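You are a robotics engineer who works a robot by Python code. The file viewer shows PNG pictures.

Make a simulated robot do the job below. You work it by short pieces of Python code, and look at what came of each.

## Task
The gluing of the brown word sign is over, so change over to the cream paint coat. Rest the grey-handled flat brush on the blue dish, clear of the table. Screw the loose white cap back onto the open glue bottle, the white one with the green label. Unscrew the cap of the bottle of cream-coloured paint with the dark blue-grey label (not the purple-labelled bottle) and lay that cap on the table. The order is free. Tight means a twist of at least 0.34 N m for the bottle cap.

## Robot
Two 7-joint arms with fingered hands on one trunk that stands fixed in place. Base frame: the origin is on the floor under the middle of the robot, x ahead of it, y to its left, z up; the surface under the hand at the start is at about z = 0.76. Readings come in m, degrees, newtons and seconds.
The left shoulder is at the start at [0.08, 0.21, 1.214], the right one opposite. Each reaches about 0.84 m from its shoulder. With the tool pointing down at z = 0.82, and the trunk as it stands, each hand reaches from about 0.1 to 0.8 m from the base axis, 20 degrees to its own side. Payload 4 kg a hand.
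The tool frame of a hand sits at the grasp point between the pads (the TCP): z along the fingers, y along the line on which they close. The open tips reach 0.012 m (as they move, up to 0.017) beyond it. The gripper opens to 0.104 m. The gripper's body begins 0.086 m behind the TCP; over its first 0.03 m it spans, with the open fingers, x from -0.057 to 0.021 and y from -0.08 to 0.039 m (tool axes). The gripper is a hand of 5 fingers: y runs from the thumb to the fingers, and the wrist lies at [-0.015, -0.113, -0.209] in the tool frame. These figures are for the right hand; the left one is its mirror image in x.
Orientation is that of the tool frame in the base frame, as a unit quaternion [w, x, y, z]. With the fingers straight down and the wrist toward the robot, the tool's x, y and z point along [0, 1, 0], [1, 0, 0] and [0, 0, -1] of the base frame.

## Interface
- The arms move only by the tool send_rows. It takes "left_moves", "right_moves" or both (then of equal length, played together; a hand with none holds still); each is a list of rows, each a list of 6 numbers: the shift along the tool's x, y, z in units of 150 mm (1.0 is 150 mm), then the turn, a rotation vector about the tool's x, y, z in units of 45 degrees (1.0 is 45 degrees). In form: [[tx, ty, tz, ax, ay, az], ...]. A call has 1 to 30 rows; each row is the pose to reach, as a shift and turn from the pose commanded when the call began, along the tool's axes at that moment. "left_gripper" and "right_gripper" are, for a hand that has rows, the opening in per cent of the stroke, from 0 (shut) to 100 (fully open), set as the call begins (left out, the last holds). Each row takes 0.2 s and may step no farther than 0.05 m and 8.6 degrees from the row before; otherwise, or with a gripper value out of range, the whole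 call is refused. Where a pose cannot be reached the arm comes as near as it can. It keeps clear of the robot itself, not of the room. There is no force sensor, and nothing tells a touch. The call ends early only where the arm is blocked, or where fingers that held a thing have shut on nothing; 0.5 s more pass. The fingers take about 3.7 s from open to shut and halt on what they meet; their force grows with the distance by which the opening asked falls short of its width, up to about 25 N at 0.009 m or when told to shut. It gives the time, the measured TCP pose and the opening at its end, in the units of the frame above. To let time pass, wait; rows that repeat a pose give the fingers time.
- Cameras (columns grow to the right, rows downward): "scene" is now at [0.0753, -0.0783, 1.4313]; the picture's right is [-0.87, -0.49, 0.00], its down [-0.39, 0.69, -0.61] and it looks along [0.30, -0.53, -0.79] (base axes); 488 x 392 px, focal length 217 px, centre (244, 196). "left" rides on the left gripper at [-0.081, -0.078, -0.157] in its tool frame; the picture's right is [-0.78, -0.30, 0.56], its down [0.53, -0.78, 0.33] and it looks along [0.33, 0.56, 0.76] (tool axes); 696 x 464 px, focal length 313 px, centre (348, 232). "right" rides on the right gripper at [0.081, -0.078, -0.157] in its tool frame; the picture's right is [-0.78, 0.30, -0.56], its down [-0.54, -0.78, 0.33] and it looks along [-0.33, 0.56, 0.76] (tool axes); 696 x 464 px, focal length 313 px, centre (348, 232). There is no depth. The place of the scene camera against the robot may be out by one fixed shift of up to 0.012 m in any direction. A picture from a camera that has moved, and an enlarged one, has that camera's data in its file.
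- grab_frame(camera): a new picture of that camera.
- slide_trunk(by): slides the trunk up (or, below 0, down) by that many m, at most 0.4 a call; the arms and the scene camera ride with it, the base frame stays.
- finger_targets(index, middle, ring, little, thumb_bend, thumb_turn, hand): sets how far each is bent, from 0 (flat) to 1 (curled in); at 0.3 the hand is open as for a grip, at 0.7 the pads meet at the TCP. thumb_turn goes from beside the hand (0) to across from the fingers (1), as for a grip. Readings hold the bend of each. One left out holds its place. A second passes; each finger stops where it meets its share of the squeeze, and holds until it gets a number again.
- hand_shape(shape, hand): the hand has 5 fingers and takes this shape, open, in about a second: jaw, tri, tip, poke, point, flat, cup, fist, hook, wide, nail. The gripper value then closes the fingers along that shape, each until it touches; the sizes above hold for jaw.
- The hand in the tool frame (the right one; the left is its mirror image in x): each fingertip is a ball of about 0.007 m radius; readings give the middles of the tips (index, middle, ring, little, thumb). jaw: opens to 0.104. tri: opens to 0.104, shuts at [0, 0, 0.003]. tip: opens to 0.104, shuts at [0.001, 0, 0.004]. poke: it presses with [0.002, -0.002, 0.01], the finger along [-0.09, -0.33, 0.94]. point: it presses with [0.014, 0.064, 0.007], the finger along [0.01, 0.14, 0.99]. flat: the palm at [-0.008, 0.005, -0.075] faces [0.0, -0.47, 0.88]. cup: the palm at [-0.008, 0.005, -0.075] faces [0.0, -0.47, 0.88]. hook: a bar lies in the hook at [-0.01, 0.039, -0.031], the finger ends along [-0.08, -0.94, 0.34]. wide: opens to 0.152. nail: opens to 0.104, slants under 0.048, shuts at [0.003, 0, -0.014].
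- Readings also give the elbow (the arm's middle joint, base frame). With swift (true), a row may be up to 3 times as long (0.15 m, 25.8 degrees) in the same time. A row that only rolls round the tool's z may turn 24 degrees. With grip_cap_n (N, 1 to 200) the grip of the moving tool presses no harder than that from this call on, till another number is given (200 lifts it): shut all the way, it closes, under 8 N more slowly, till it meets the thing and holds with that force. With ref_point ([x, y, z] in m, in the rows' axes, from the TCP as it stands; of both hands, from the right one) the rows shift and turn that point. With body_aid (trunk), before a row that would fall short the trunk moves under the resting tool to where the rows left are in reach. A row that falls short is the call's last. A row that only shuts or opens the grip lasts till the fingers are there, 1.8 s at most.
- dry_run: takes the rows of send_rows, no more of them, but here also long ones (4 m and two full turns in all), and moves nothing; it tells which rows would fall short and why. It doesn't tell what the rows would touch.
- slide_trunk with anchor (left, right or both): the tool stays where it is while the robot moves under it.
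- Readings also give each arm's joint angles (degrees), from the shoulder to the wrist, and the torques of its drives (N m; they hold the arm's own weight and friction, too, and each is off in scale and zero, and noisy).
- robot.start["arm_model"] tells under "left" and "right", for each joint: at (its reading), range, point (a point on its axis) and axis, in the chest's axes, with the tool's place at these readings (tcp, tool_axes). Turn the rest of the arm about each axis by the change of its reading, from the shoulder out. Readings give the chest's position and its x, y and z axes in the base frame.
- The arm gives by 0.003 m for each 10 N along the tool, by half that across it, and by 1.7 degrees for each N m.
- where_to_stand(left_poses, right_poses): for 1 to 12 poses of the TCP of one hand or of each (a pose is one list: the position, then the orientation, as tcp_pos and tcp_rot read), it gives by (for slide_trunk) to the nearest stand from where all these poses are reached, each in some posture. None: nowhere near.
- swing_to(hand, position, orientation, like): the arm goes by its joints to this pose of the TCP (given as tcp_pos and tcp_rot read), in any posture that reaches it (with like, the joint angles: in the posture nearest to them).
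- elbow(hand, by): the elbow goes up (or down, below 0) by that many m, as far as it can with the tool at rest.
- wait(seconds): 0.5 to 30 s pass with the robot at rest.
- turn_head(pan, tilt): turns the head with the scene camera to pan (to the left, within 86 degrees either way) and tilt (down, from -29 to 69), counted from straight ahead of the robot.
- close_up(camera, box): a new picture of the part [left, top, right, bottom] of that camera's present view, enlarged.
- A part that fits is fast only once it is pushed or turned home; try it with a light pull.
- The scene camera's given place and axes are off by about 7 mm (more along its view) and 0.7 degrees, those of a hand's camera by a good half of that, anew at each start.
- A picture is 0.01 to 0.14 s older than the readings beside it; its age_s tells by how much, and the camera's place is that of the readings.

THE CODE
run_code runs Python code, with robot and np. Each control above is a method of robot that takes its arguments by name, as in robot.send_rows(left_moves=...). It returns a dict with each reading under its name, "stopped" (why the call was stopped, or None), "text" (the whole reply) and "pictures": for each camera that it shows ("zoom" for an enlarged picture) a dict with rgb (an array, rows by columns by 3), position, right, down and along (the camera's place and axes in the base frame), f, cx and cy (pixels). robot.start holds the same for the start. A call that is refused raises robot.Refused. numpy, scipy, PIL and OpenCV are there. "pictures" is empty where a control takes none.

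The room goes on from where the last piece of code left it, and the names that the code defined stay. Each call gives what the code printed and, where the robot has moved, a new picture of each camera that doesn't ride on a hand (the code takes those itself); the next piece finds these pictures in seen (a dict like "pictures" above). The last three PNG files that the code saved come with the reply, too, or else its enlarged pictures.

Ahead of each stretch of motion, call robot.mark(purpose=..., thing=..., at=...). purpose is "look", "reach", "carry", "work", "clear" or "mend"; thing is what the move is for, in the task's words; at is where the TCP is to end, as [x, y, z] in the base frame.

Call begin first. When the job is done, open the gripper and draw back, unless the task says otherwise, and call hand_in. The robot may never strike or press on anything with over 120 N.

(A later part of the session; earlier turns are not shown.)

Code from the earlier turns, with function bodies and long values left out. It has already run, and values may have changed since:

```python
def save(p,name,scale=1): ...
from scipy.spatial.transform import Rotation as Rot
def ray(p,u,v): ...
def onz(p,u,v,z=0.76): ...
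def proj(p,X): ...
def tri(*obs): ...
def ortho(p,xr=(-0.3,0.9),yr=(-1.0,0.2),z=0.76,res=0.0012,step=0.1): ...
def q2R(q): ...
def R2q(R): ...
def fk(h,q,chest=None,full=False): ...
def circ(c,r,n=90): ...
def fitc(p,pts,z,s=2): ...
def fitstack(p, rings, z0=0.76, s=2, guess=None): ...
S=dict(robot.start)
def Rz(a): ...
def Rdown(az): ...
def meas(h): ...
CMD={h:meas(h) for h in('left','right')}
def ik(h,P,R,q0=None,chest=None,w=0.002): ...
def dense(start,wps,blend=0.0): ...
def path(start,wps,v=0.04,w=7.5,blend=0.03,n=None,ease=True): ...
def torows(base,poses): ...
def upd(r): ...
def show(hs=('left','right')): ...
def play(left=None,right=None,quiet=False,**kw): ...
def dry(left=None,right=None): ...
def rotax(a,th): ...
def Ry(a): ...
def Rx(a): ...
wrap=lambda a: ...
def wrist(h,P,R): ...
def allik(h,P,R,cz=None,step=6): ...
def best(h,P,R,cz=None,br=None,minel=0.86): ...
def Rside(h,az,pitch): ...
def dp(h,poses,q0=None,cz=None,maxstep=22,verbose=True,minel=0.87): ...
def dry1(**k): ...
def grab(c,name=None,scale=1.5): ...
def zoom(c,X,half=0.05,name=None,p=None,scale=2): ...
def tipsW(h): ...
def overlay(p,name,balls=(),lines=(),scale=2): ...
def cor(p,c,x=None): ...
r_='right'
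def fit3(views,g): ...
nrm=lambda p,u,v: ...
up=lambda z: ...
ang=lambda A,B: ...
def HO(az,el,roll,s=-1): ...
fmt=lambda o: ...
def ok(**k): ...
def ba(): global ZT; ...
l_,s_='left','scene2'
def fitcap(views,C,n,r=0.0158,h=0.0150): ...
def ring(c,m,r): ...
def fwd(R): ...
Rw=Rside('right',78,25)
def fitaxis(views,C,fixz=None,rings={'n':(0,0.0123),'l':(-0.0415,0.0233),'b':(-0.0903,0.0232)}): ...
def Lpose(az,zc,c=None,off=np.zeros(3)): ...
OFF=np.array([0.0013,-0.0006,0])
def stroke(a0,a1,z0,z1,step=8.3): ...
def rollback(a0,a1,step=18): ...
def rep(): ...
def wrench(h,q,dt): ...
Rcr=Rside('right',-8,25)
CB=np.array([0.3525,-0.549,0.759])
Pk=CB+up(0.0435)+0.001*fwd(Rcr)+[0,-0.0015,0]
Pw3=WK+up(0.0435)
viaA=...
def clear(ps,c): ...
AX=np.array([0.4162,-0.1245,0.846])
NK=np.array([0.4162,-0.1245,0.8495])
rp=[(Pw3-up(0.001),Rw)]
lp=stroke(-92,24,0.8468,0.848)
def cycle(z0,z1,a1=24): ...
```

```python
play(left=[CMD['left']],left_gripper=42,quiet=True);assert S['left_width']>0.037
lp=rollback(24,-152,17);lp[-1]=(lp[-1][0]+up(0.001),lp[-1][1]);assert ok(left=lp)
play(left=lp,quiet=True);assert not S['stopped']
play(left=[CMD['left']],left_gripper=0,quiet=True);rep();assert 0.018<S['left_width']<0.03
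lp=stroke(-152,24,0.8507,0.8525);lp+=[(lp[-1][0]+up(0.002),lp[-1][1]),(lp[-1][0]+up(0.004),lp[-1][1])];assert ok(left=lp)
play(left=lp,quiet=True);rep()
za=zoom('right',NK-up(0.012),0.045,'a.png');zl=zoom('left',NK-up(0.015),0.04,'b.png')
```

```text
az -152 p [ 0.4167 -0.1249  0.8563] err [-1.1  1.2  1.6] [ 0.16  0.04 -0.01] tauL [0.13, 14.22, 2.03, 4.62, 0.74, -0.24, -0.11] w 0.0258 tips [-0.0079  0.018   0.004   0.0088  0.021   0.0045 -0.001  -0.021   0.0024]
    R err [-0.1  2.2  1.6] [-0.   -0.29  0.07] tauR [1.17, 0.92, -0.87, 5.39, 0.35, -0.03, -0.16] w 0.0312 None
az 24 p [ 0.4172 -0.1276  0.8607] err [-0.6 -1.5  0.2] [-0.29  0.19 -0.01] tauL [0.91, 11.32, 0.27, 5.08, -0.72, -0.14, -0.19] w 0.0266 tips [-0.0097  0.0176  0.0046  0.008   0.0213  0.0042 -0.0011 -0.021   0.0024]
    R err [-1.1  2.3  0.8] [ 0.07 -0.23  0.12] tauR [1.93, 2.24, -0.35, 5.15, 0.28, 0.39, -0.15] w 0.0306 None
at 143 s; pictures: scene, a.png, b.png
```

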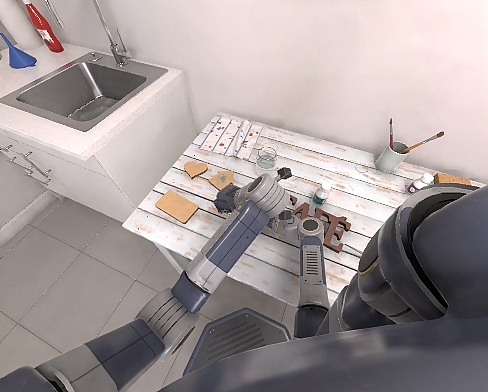

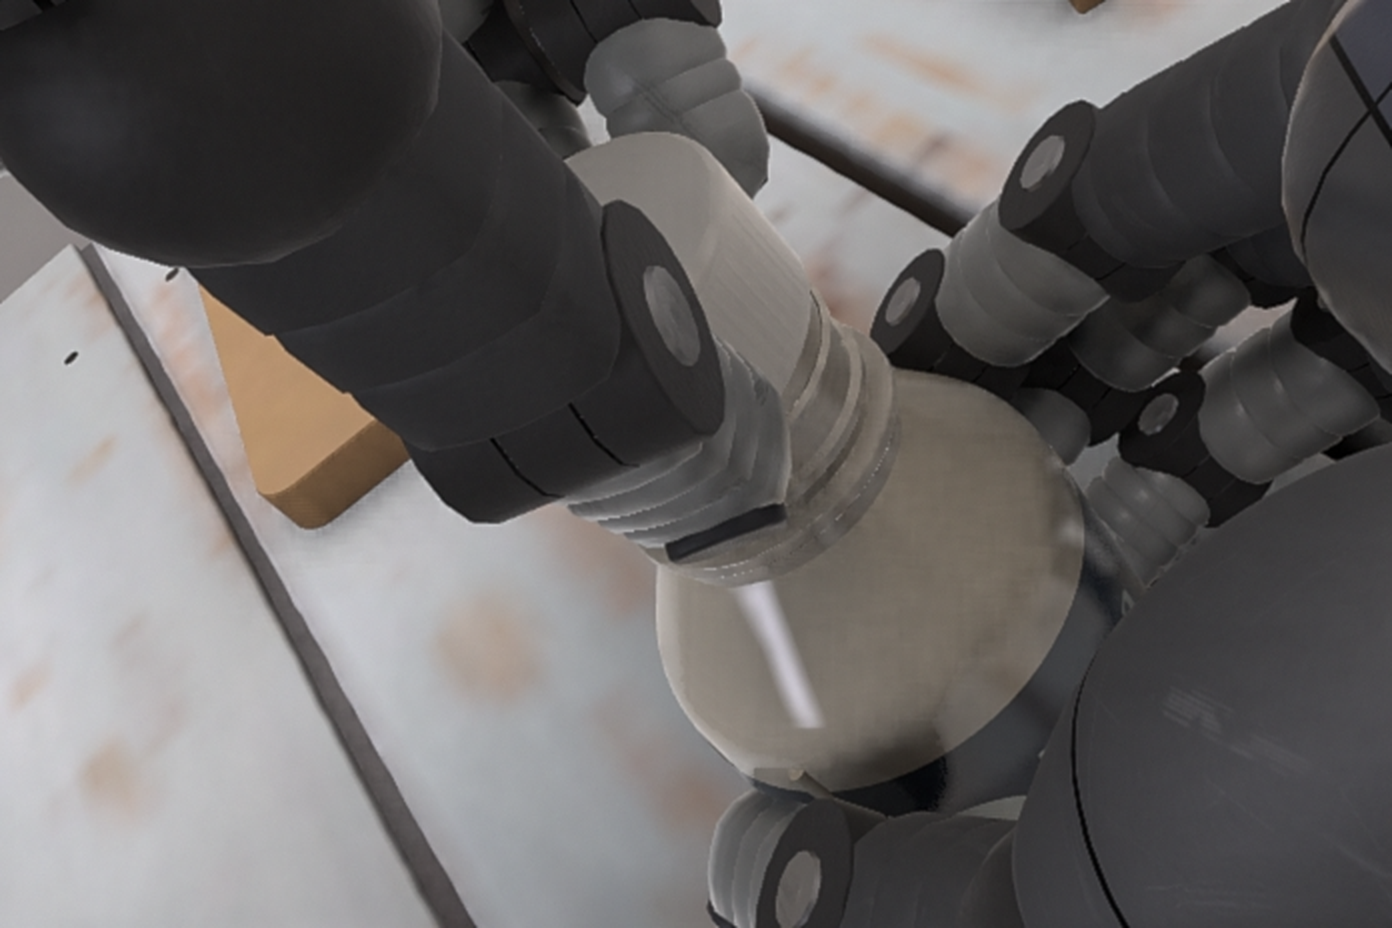

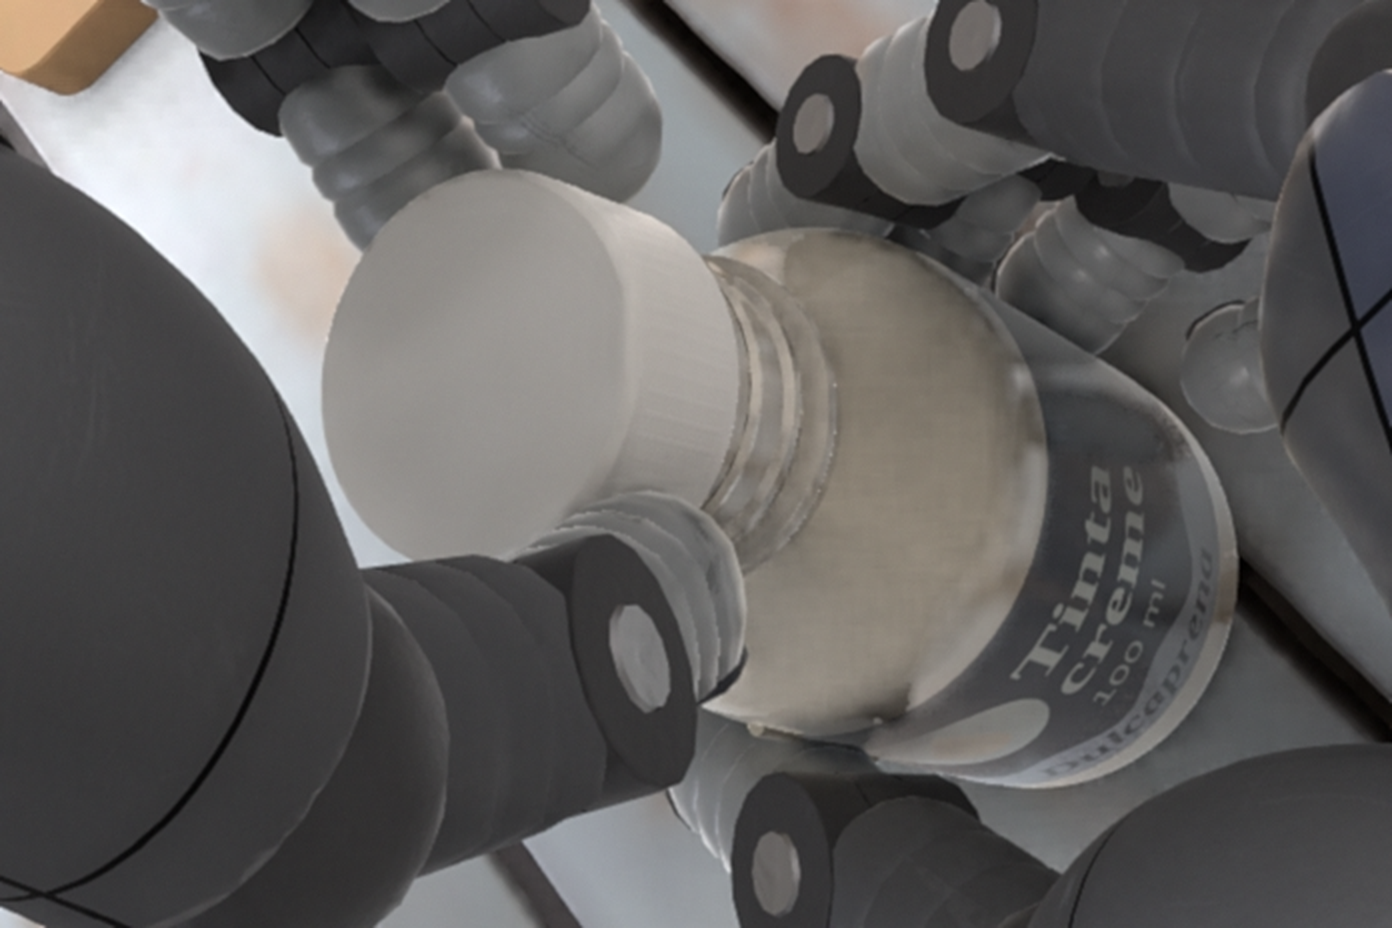

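```python
cR,cL=cor(za,r_),cor(zl,l_)
tL=[(500,169),(450,181),(385,232),(340,305),(322,390),(333,470),(370,530),(410,556)];rL_=[(700,255),(730,310),(741,380),(733,440),(710,495)]
tR=[(567,160),(610,140),(660,131),(695,142)];rR=[(812,300),(803,350),(783,390)]
p,r=meas('left')
for vs in([(cL,tL,1),(cL,rL_,-1)],[(cL,tL,1),(cL,rL_,-1),(cR,tR,1),(cR,rR,-1)]):
    c,m=fitcap(vs,p-up(0.005),[0,0,1.],r=0.0155);print(r.T@(c-p),r.T@m,np.degrees(np.arccos(m[2])))
    print('tip heights over cap middle',(tipsW('left')[[0,1,4]]-c)@m)
```

```text
r,h [0.0155 0.015 ] max res mm 0.1
[0.0034 0.0004 0.005 ] [ 0.0533  0.0367 -0.9979] 4.030024973754539
tip heights over cap middle [0.0004 0.0019 0.0016]
r,h [0.0154 0.015 ] max res mm 0.99
[0.0036 0.0004 0.0047] [ 0.1326  0.0163 -0.991 ] 7.903822105053897
tip heights over cap middle [-0.0014  0.0014  0.0013]
at 143 s; pictures: none, as the robot has not moved
```

```python
PC=np.array([0.425,-0.045,0.7715])
robot.mark(purpose='carry',thing='cap of the cream paint bottle',at=[float(x) for x in PC])
P0,RL0=CMD['left']
play(left=[(P0+up(d),RL0) for d in(0.003,0.008,0.014,0.02)],quiet=True);rep()
assert not S['stopped'] and S['left_width']>0.02
za=zoom('right',NK,0.05,'a.png');zl=zoom('left',NK+up(0.01),0.045,'b.png')
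```

```text
az 24 p [ 0.4183 -0.1267  0.8813] err [ 0.5 -0.6  0.8] [-0.19  0.12  0.08] tauL [0.59, 11.55, 0.57, 4.55, -0.56, 0.16, -0.12] w 0.0263 tips [-0.0081  0.0167  0.0029  0.008   0.0213  0.0042  0.0003 -0.0206  0.0021]
    R err [-0.4  2.2  2. ] [ 0.02 -0.07  0.02] tauR [1.46, 1.51, -0.59, 5.24, 0.21, 0.28, -0.23] w 0.0305 None
at 144 s; pictures: scene, a.png, b.png
```

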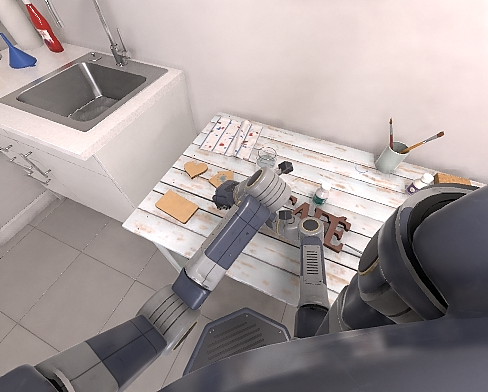

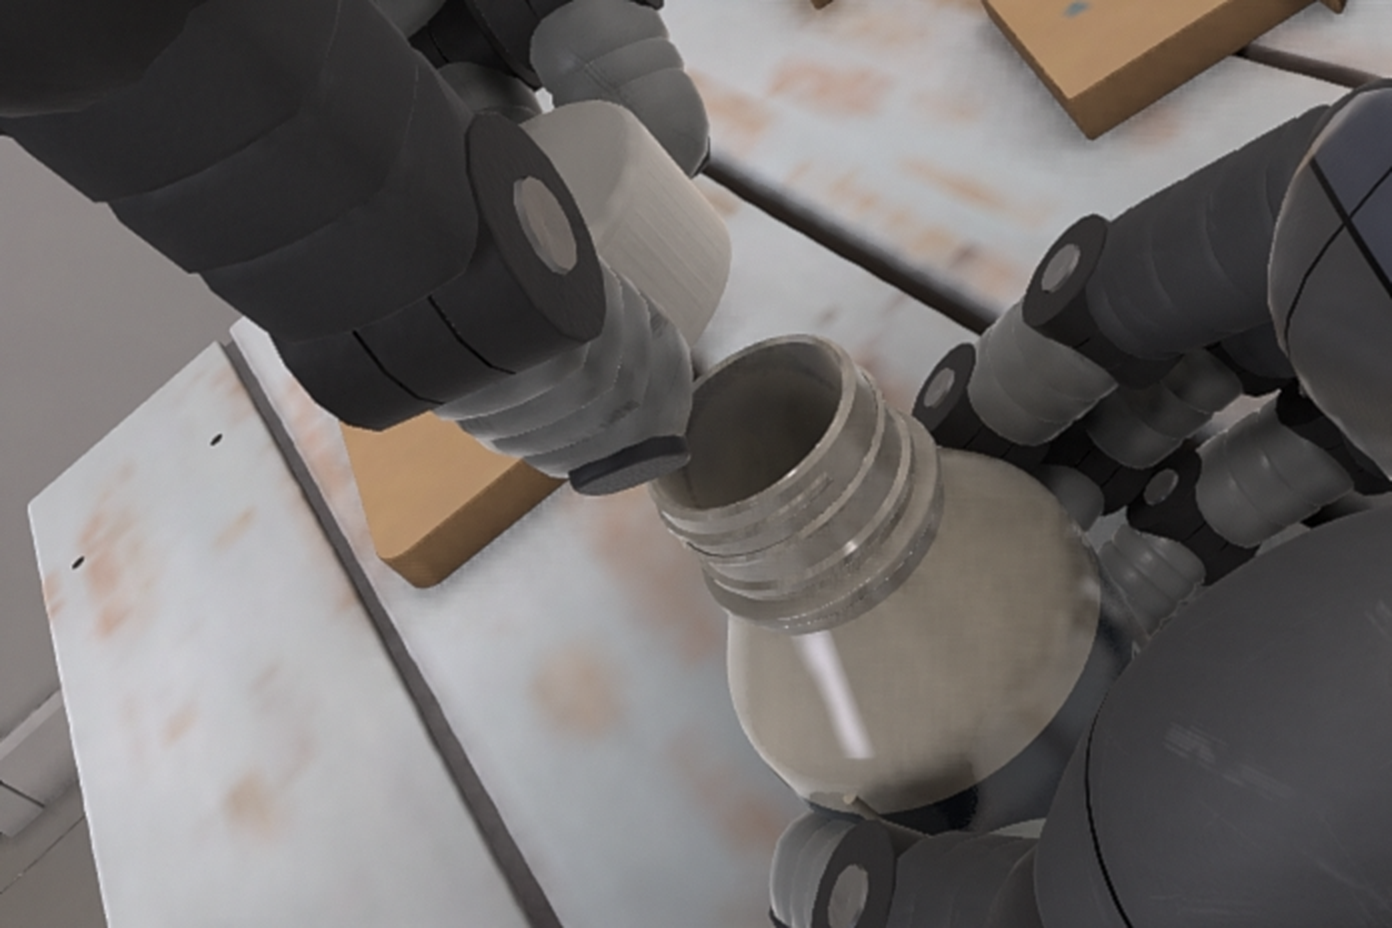

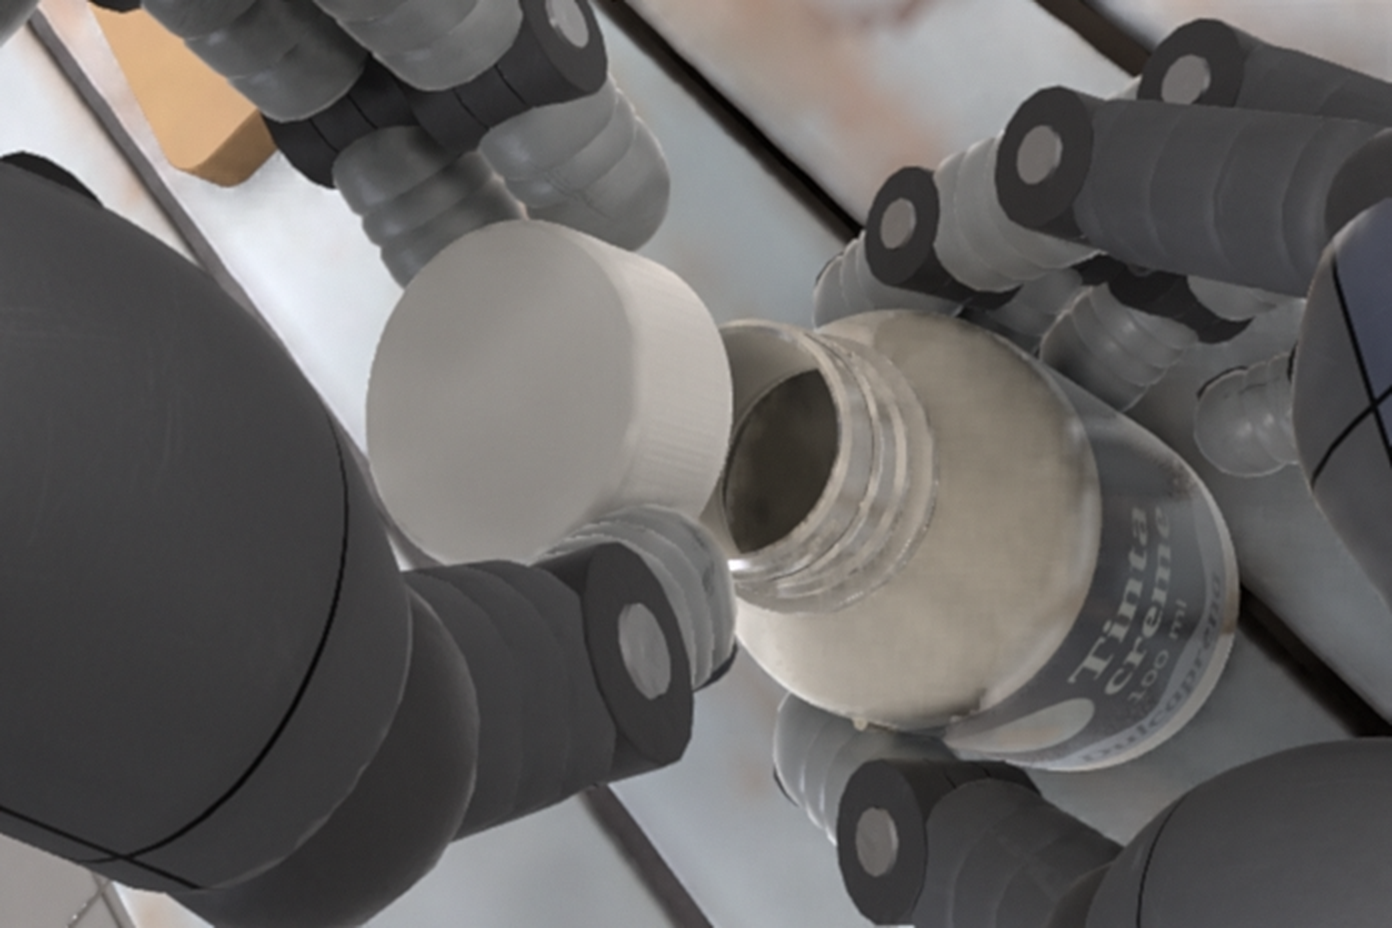

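```python
cL=cor(zl,l_);p,r=meas('left')
c,m=fitcap([(cL,[(525,219),(470,233),(415,275),(378,345),(366,420),(380,495),(420,548)],1),(cL,[(690,287),(720,335),(733,400),(726,460),(703,510)],-1)],p-up(0.005),[0,0,1.],r=0.0155);print(r.T@(c-p),r.T@m)
mt=r.T@m;Q=Rot.align_vectors([[0,0,-1]],[mt])[0].as_matrix();RP=Rdown(0)@Q
PC=np.array([0.425,-0.045,0.759+0.0075])-RP@(r.T@(c-p));print(PC)
lp=path(CMD['left'],[([PC[0],PC[1],0.885],Rdown(12)),(PC+up(0.012),RP)],v=0.016,w=5,blend=0.015)+[(PC+up(0.006),RP),(PC+up(0.002),RP),(PC-up(0.0005),RP)]
Pk2=Pk+up(0.0003)
rp=[CMD['right']]*3+path(CMD['right'],viaA[::-1]+[(Pk2+up(0.012),Rcr)],v=0.026,w=6,blend=0.02)+[(Pk2+up(0.005),Rcr),(Pk2,Rcr)]
lpp=lp+[lp[-1]]*(len(rp)-len(lp))
print(len(lp),len(rp),'cam gap',min(np.linalg.norm(a[0]+a[1]@[-.081,-.078,-.157]-b[0]-b[1]@[.081,-.078,-.157]) for a,b in zip(lpp,rp)),'tcp-neck',[round(float(np.linalg.norm(a[0]-b[0]-up(0.047))),3) for a,b in zip(lpp,rp)][:10])
assert len(rp)<=30 and ok(left=lp,right=rp)
robot.mark(purpose='carry',thing='cap of the cream paint bottle to the table, and the open bottle back to its place',at=[float(x) for x in PC])
play(left=lp,right=rp);print(tipsW('left')[[0,1,4]])
zl=zoom('left',PC,0.045,'b.png');zz=zoom('scene',CB+[-0.04,0.04,0.04],0.13,'c.png');za=zoom('right',CB+up(0.06),0.055,'a.png')
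```

```text
r,h [0.0155 0.015 ] max res mm 0.13
[ 0.0057 -0.0004  0.0041] [ 0.065  -0.0038 -0.9979]
[ 0.4254 -0.051   0.7703]
15 26 cam gap 0.11187160872625554 tcp-neck [0.033, 0.041, 0.051, 0.064, 0.087, 0.117, 0.146, 0.175, 0.205, 0.234]
t 149.4 stopped None chest [0.0019, -0.0004, 1.2073]
left [ 0.427  -0.0517  0.7716] err mm [ 1.6 -0.7  1.8] deg [-0.08 -0.3  -0.01] w 0.0263 bend [0.63, 0.6, 1.0, 1.0, 0.59, 1.0]
   q [-36.9, 14.7, -14.2, 85.2, -27.2, -78.2, 50.7] tau [-0.13, 7.14, 0.46, 4.76, -0.15, 0.34, -0.1] elbow [0.1299, 0.18, 0.9133]
right [ 0.3534 -0.5519  0.8044] err mm [-1.7 -0.3  1.6] deg [-0.25  0.15  0.08] w 0.0314 bend [0.6, 0.58, 0.59, 0.63, 0.55, 1.0]
   q [79.3, -11.1, -11.5, 89.8, 61.7, -20.9, 4.8] tau [1.06, 4.76, -0.8, 8.37, 0.48, 0.54, -0.01] elbow [0.0625, -0.1356, 0.9195]
[[ 0.4437 -0.0596  0.7682]
 [ 0.4476 -0.0434  0.7687]
 [ 0.4064 -0.0513  0.7695]]
at 149 s; pictures: scene, b.png, c.png, a.png
```

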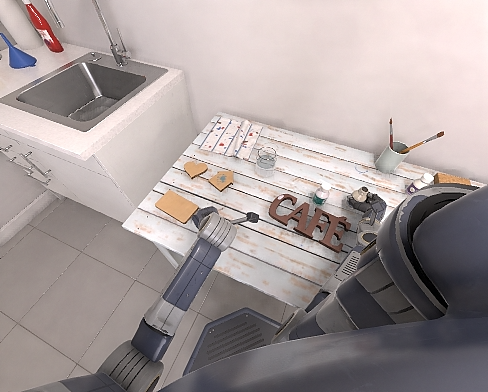

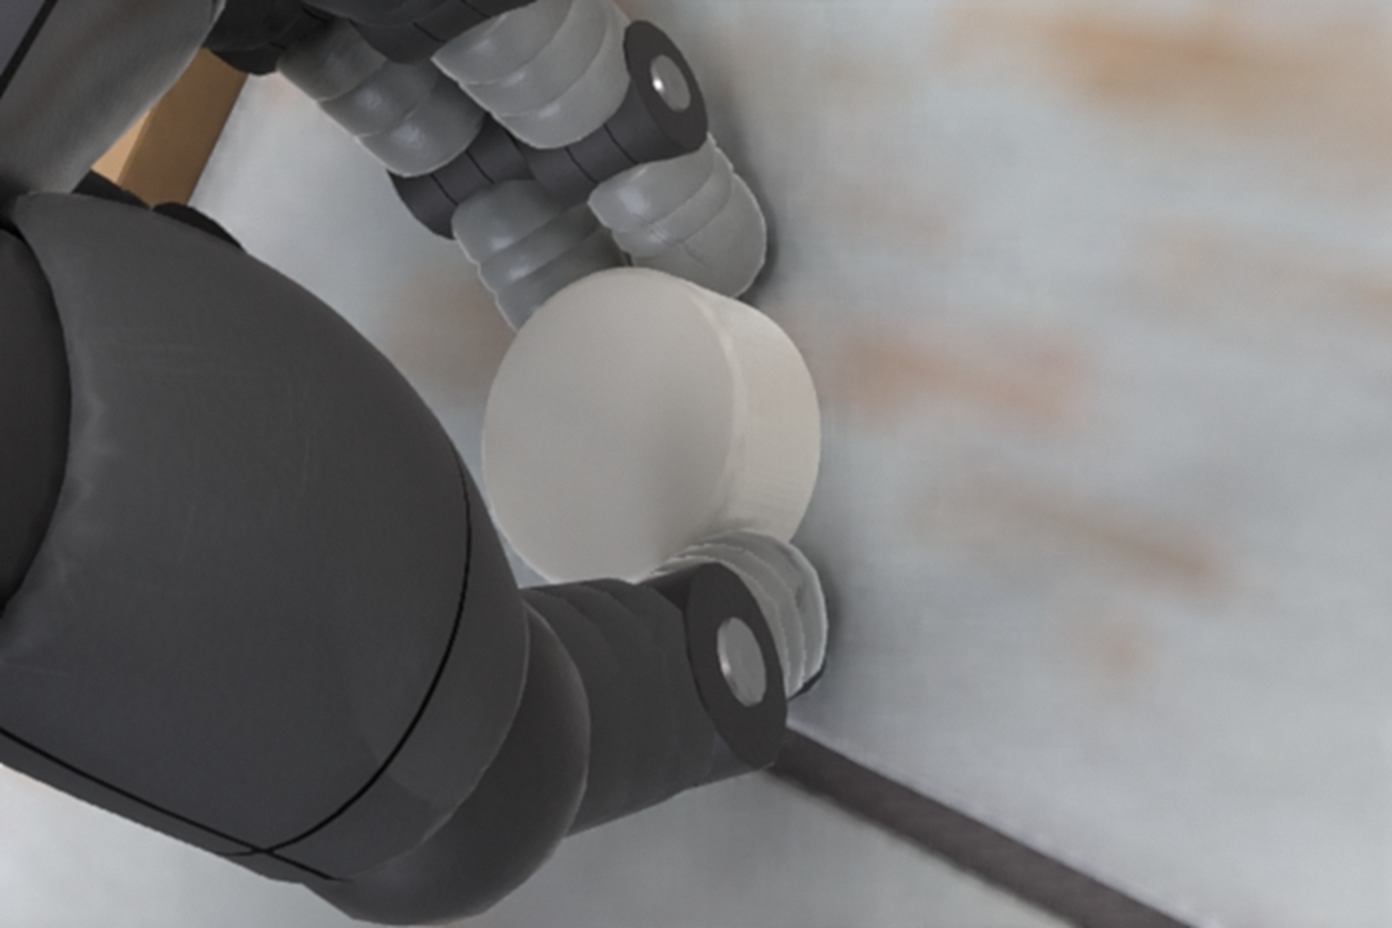

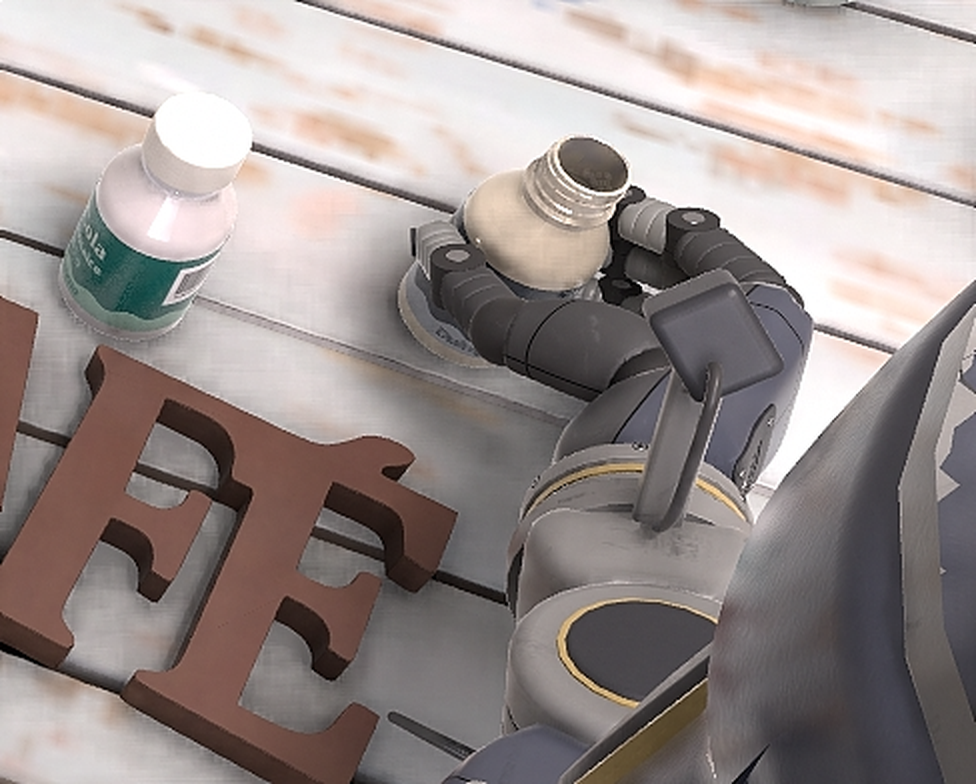

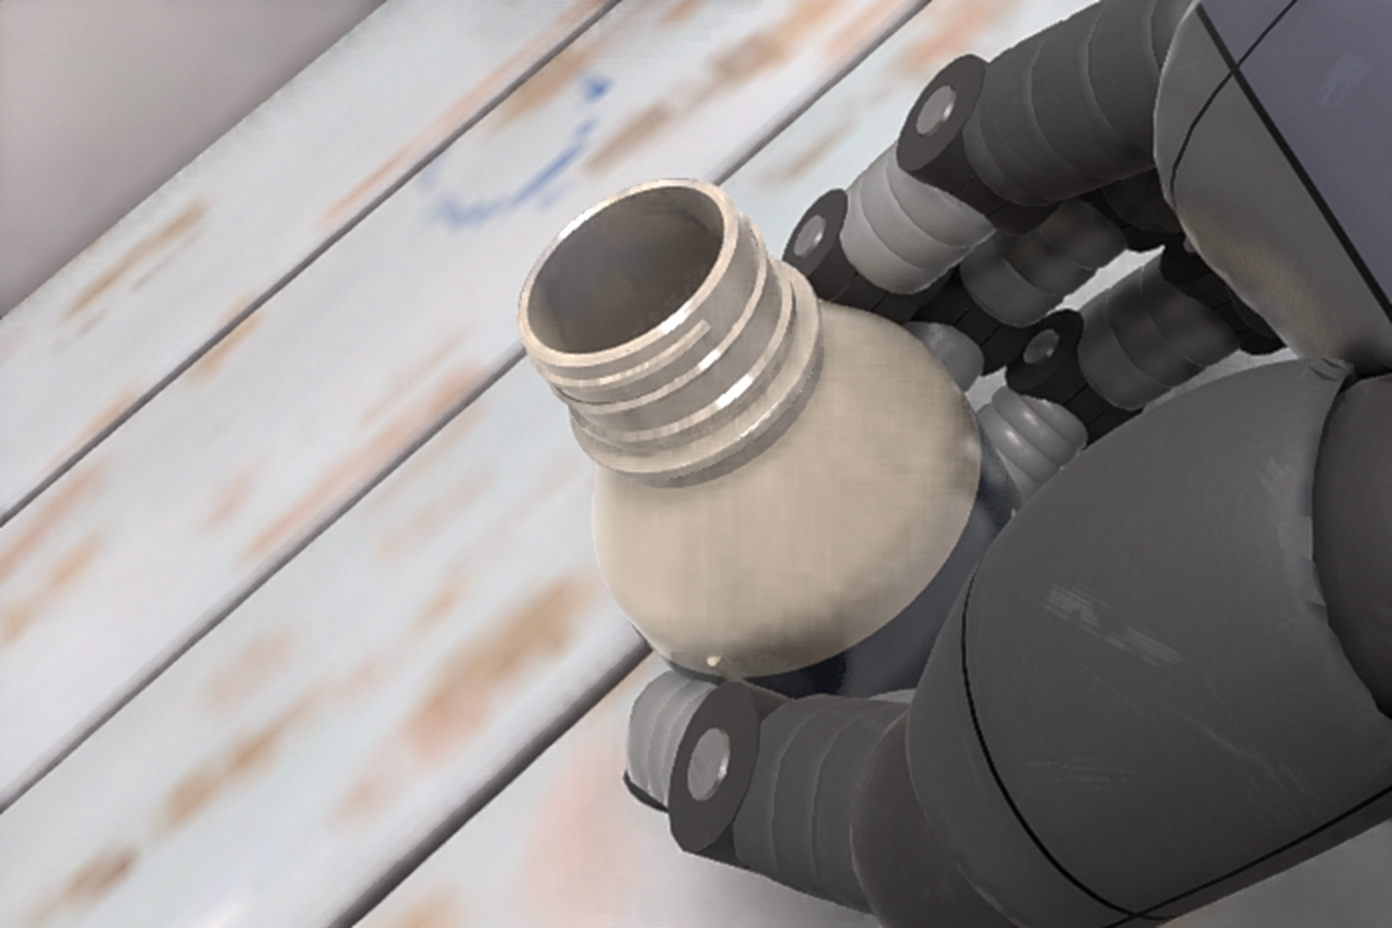

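```python
endR=Pk2-0.045*fwd(Rcr)+up(0.16)
robot.mark(purpose='clear',thing='cream paint bottle and its cap',at=[float(x) for x in endR])
play(left=[CMD['left']],right=[CMD['right']],left_gripper=55,right_gripper=76)
assert S['left_width']>0.045 and S['right_width']>0.068
lp=path(CMD['left'],[(PC+up(0.04),RP),(PC+[0,0.04,0.17],Rdown(0))],v=0.03,blend=0.015)
rp=path(CMD['right'],[(Pk2-0.012*fwd(Rcr)+up(0.04),Rcr),(endR,Rcr)],v=0.03,blend=0.015)
assert ok(left=lp,right=rp)
play(left=lp,right=rp)
zl=zoom('left',PC,0.07,'b.png');zz=zoom('scene',[0.28,-0.46,0.79],0.17,'c.png');grab('scene','s.png',2.5)
```

```text
t 151.1 stopped None chest [0.002, -0.0003, 1.2073]
left [ 0.4273 -0.0517  0.7717] err mm [ 1.9 -0.7  1.9] deg [-0.08 -0.3  -0.01] w 0.0556 bend [0.44, 0.5, 0.96, 0.97, 0.51, 1.0]
   q [-36.9, 14.7, -14.2, 85.2, -27.2, -78.2, 50.7] tau [-0.38, 6.02, -0.05, 4.63, -0.16, 0.05, -0.11] elbow [0.1299, 0.18, 0.9133]
right [ 0.3535 -0.5515  0.8047] err mm [-1.6  0.1  1.9] deg [-0.15  0.15  0.14] w 0.0804 bend [0.4, 0.4, 0.4, 0.41, 0.39, 0.99]
   q [79.4, -11.2, -11.5, 89.9, 61.4, -21.0, 5.1] tau [1.13, 3.97, -0.78, 7.64, 0.48, 0.48, -0.14] elbow [0.0625, -0.1356, 0.9195]
STOPPED stopped in row 2 (left hand): the held thing left the tool; the commanded pose is now the measured one
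time: 151.8
left_tcp_pos: [0.4251, -0.0514, 0.7853]
left_tcp_rot: [-0.025, 0.707, 0.706, 0.022]
left_width: 0.0559
left_shape: tri
left_bend: [0.48, 0.49, 0.95, 0.96, 0.5, 1.0]
left_fingertips: [[-0.0078, 0.0349, 0.0044], [0.0081, 0.0358, 0.0026], [0.0252, -0.0066, -0.055], [0.0359, -0.0077, -0.0618], [-0.0002, -0.0358, 0.0028]]
left_joint angles: [-36.8, 15.3, -14.1, 87.2, -26.7, -80.7, 49.3]
left_joint torques: [0.31, 8.43, 0.44, 5.81, -0.47, 0.43, -0.13]
left_elbow: [0.1325, 0.1773, 0.9142]
right_tcp_pos: [0.3498, -0.5497, 0.8179]
right_tcp_rot: [0.038, 0.842, -0.057, 0.535]
right_width: 0.
t 151.8 stopped stopped in row 2 (left hand): the held thing left the tool; the commanded pose is now the measured one chest [0.002, -0.0001, 1.2073]
left [ 0.4251 -0.0514  0.7853] err mm [  -0.3  -40.4 -155. ] deg [ 3.81  0.24 -0.08] w 0.0559 bend [0.48, 0.49, 0.95, 0.96, 0.5, 1.0]
   q [-36.8, 15.3, -14.1, 87.2, -26.7, -80.7, 49.3] tau [0.31, 8.43, 0.44, 5.81, -0.47, 0.43, -0.13] elbow [0.1325, 0.1773, 0.9142]
right [ 0.3498 -0.5497  0.8179] err mm [  39.2   -4.3 -144.9] deg [-0.15  0.15  0.14] w 0.0804 bend [0.4, 0.4, 0.4, 0.41, 0.39, 0.99]
   q [80.2, -12.1, -11.3, 93.1, 57.2, -23.1, 9.3] tau [1.06, 4.49, -0.79, 7.42, 0.54, 0.61, -0.15] elbow [0.062, -0.1296, 0.9144]
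at 152 s; pictures: scene, b.png, c.png, s.png
```

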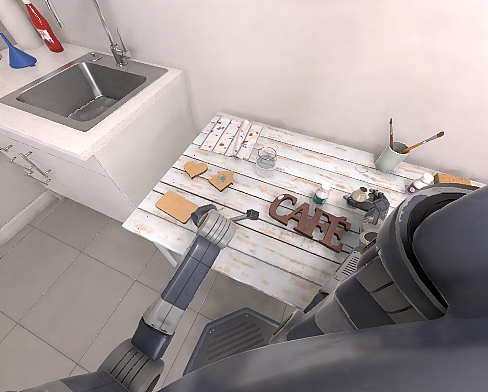

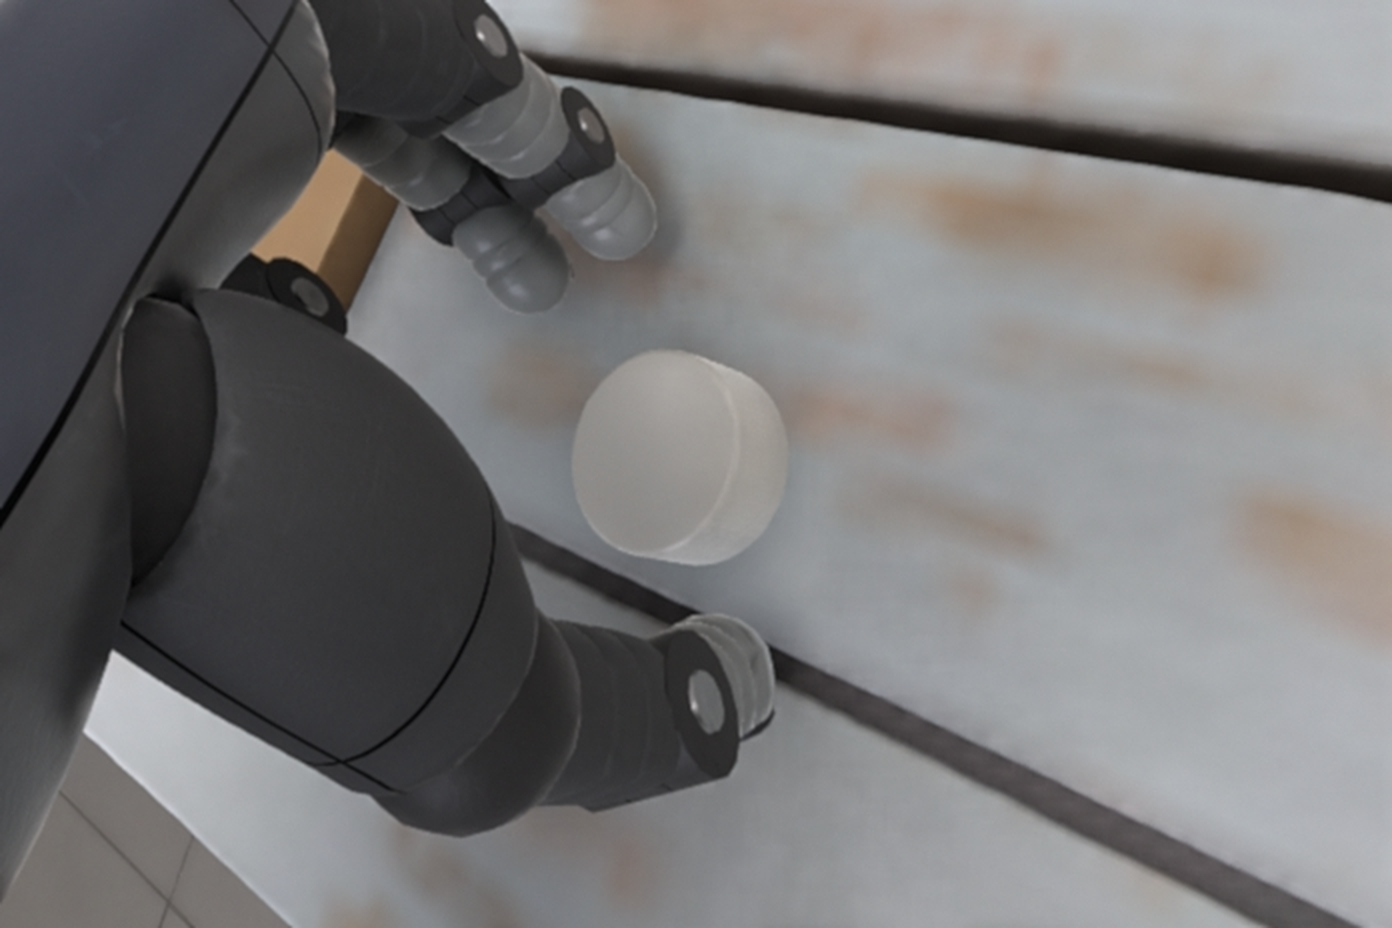

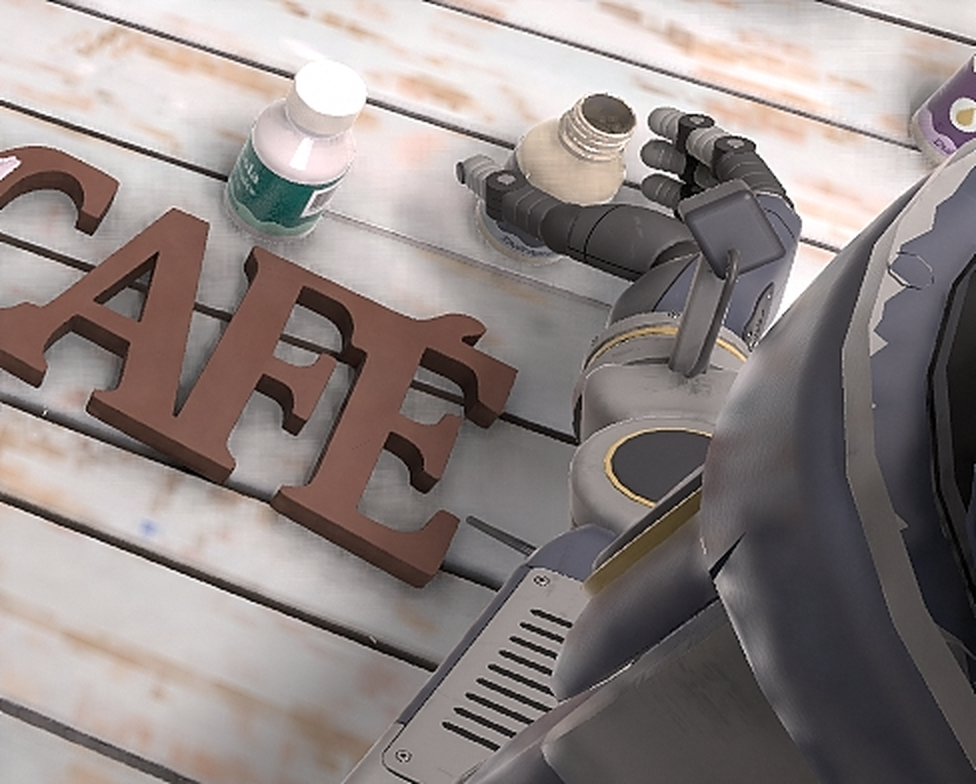

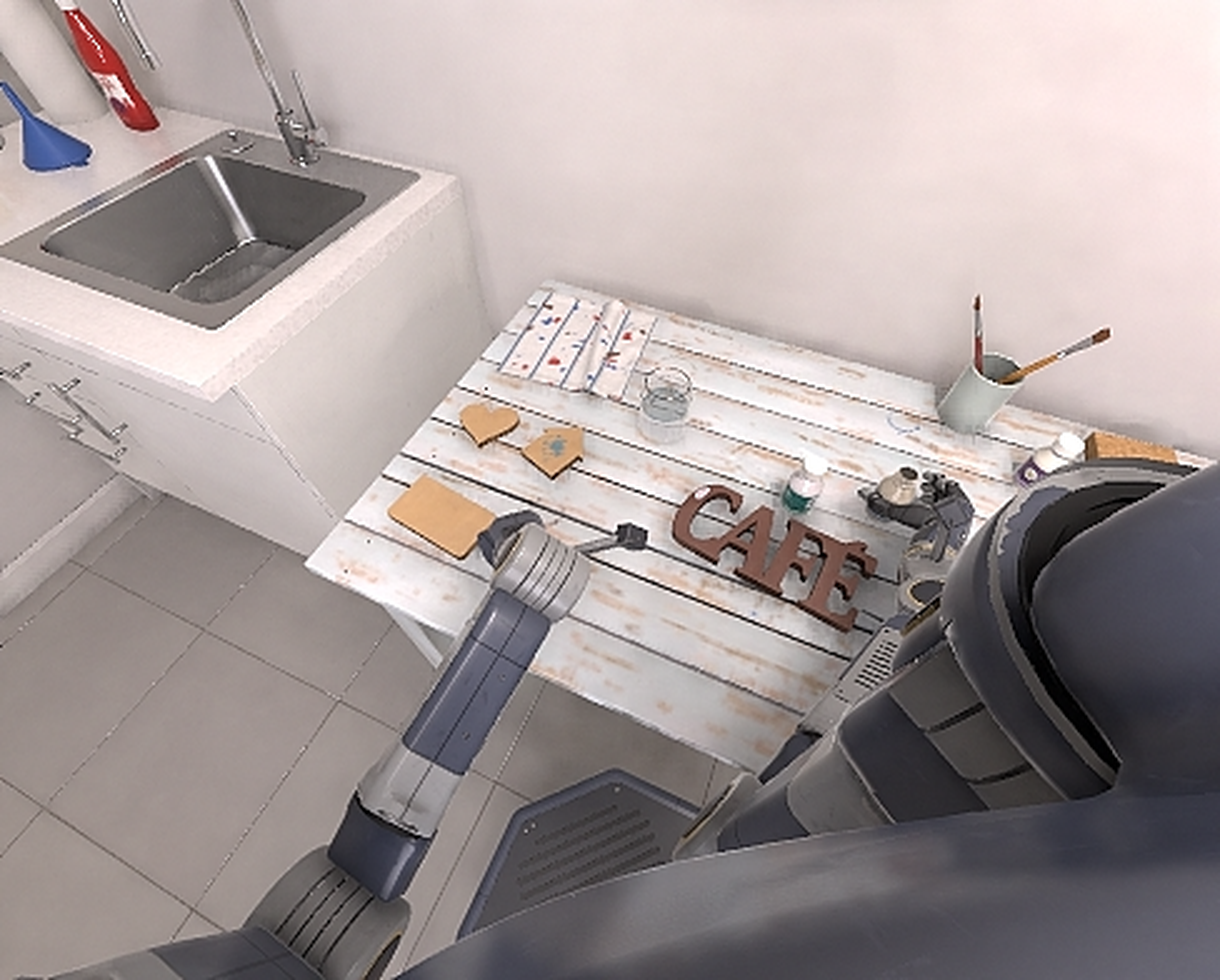

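```python
endR=Pk2-0.04*fwd(Rcr)+up(0.17)
robot.mark(purpose='clear',thing='cream paint bottle and its cap',at=[float(x) for x in endR])
lp=path(CMD['left'],[(PC+up(0.045),RP),(PC+[0,0.05,0.18],Rdown(0))],v=0.03,blend=0.015)
rp=path(CMD['right'],[(endR,Rcr)],v=0.03)
assert ok(left=lp,right=rp)
play(left=lp,right=rp,left_gripper=80)
zl=zoom('left',PC,0.07,'b.png');zz=zoom('scene',[0.28,-0.46,0.79],0.17,'c.png');grab('scene','s.png',2.5)
```

```text
t 153.6 stopped None chest [0.0021, -0.0004, 1.2073]
left [0.4253 0.0024 0.9499] err mm [-0.1  3.4 -0.4] deg [ 0.    0.   -0.16] w 0.0826 bend [0.38, 0.38, 0.95, 0.96, 0.38, 0.99]
   q [-31.6, 25.2, -9.8, 111.7, -20.2, -106.5, 30.4] tau [0.25, 8.78, 0.4, 3.7, -0.37, 0.68, -0.06] elbow [0.1771, 0.1561, 0.9294]
right [ 0.315  -0.5464  0.9719] err mm [-0.5 -0.3 -0.9] deg [-0.25  0.15  0.08] w 0.0804 bend [0.4, 0.4, 0.4, 0.41, 0.39, 0.99]
   q [84.5, -9.0, -9.1, 121.4, 34.0, -50.5, 39.3] tau [1.17, 4.0, -0.64, 6.64, 0.66, 1.11, -0.18] elbow [0.0713, -0.1433, 0.9144]
at 154 s; pictures: scene, b.png, c.png, s.png
```

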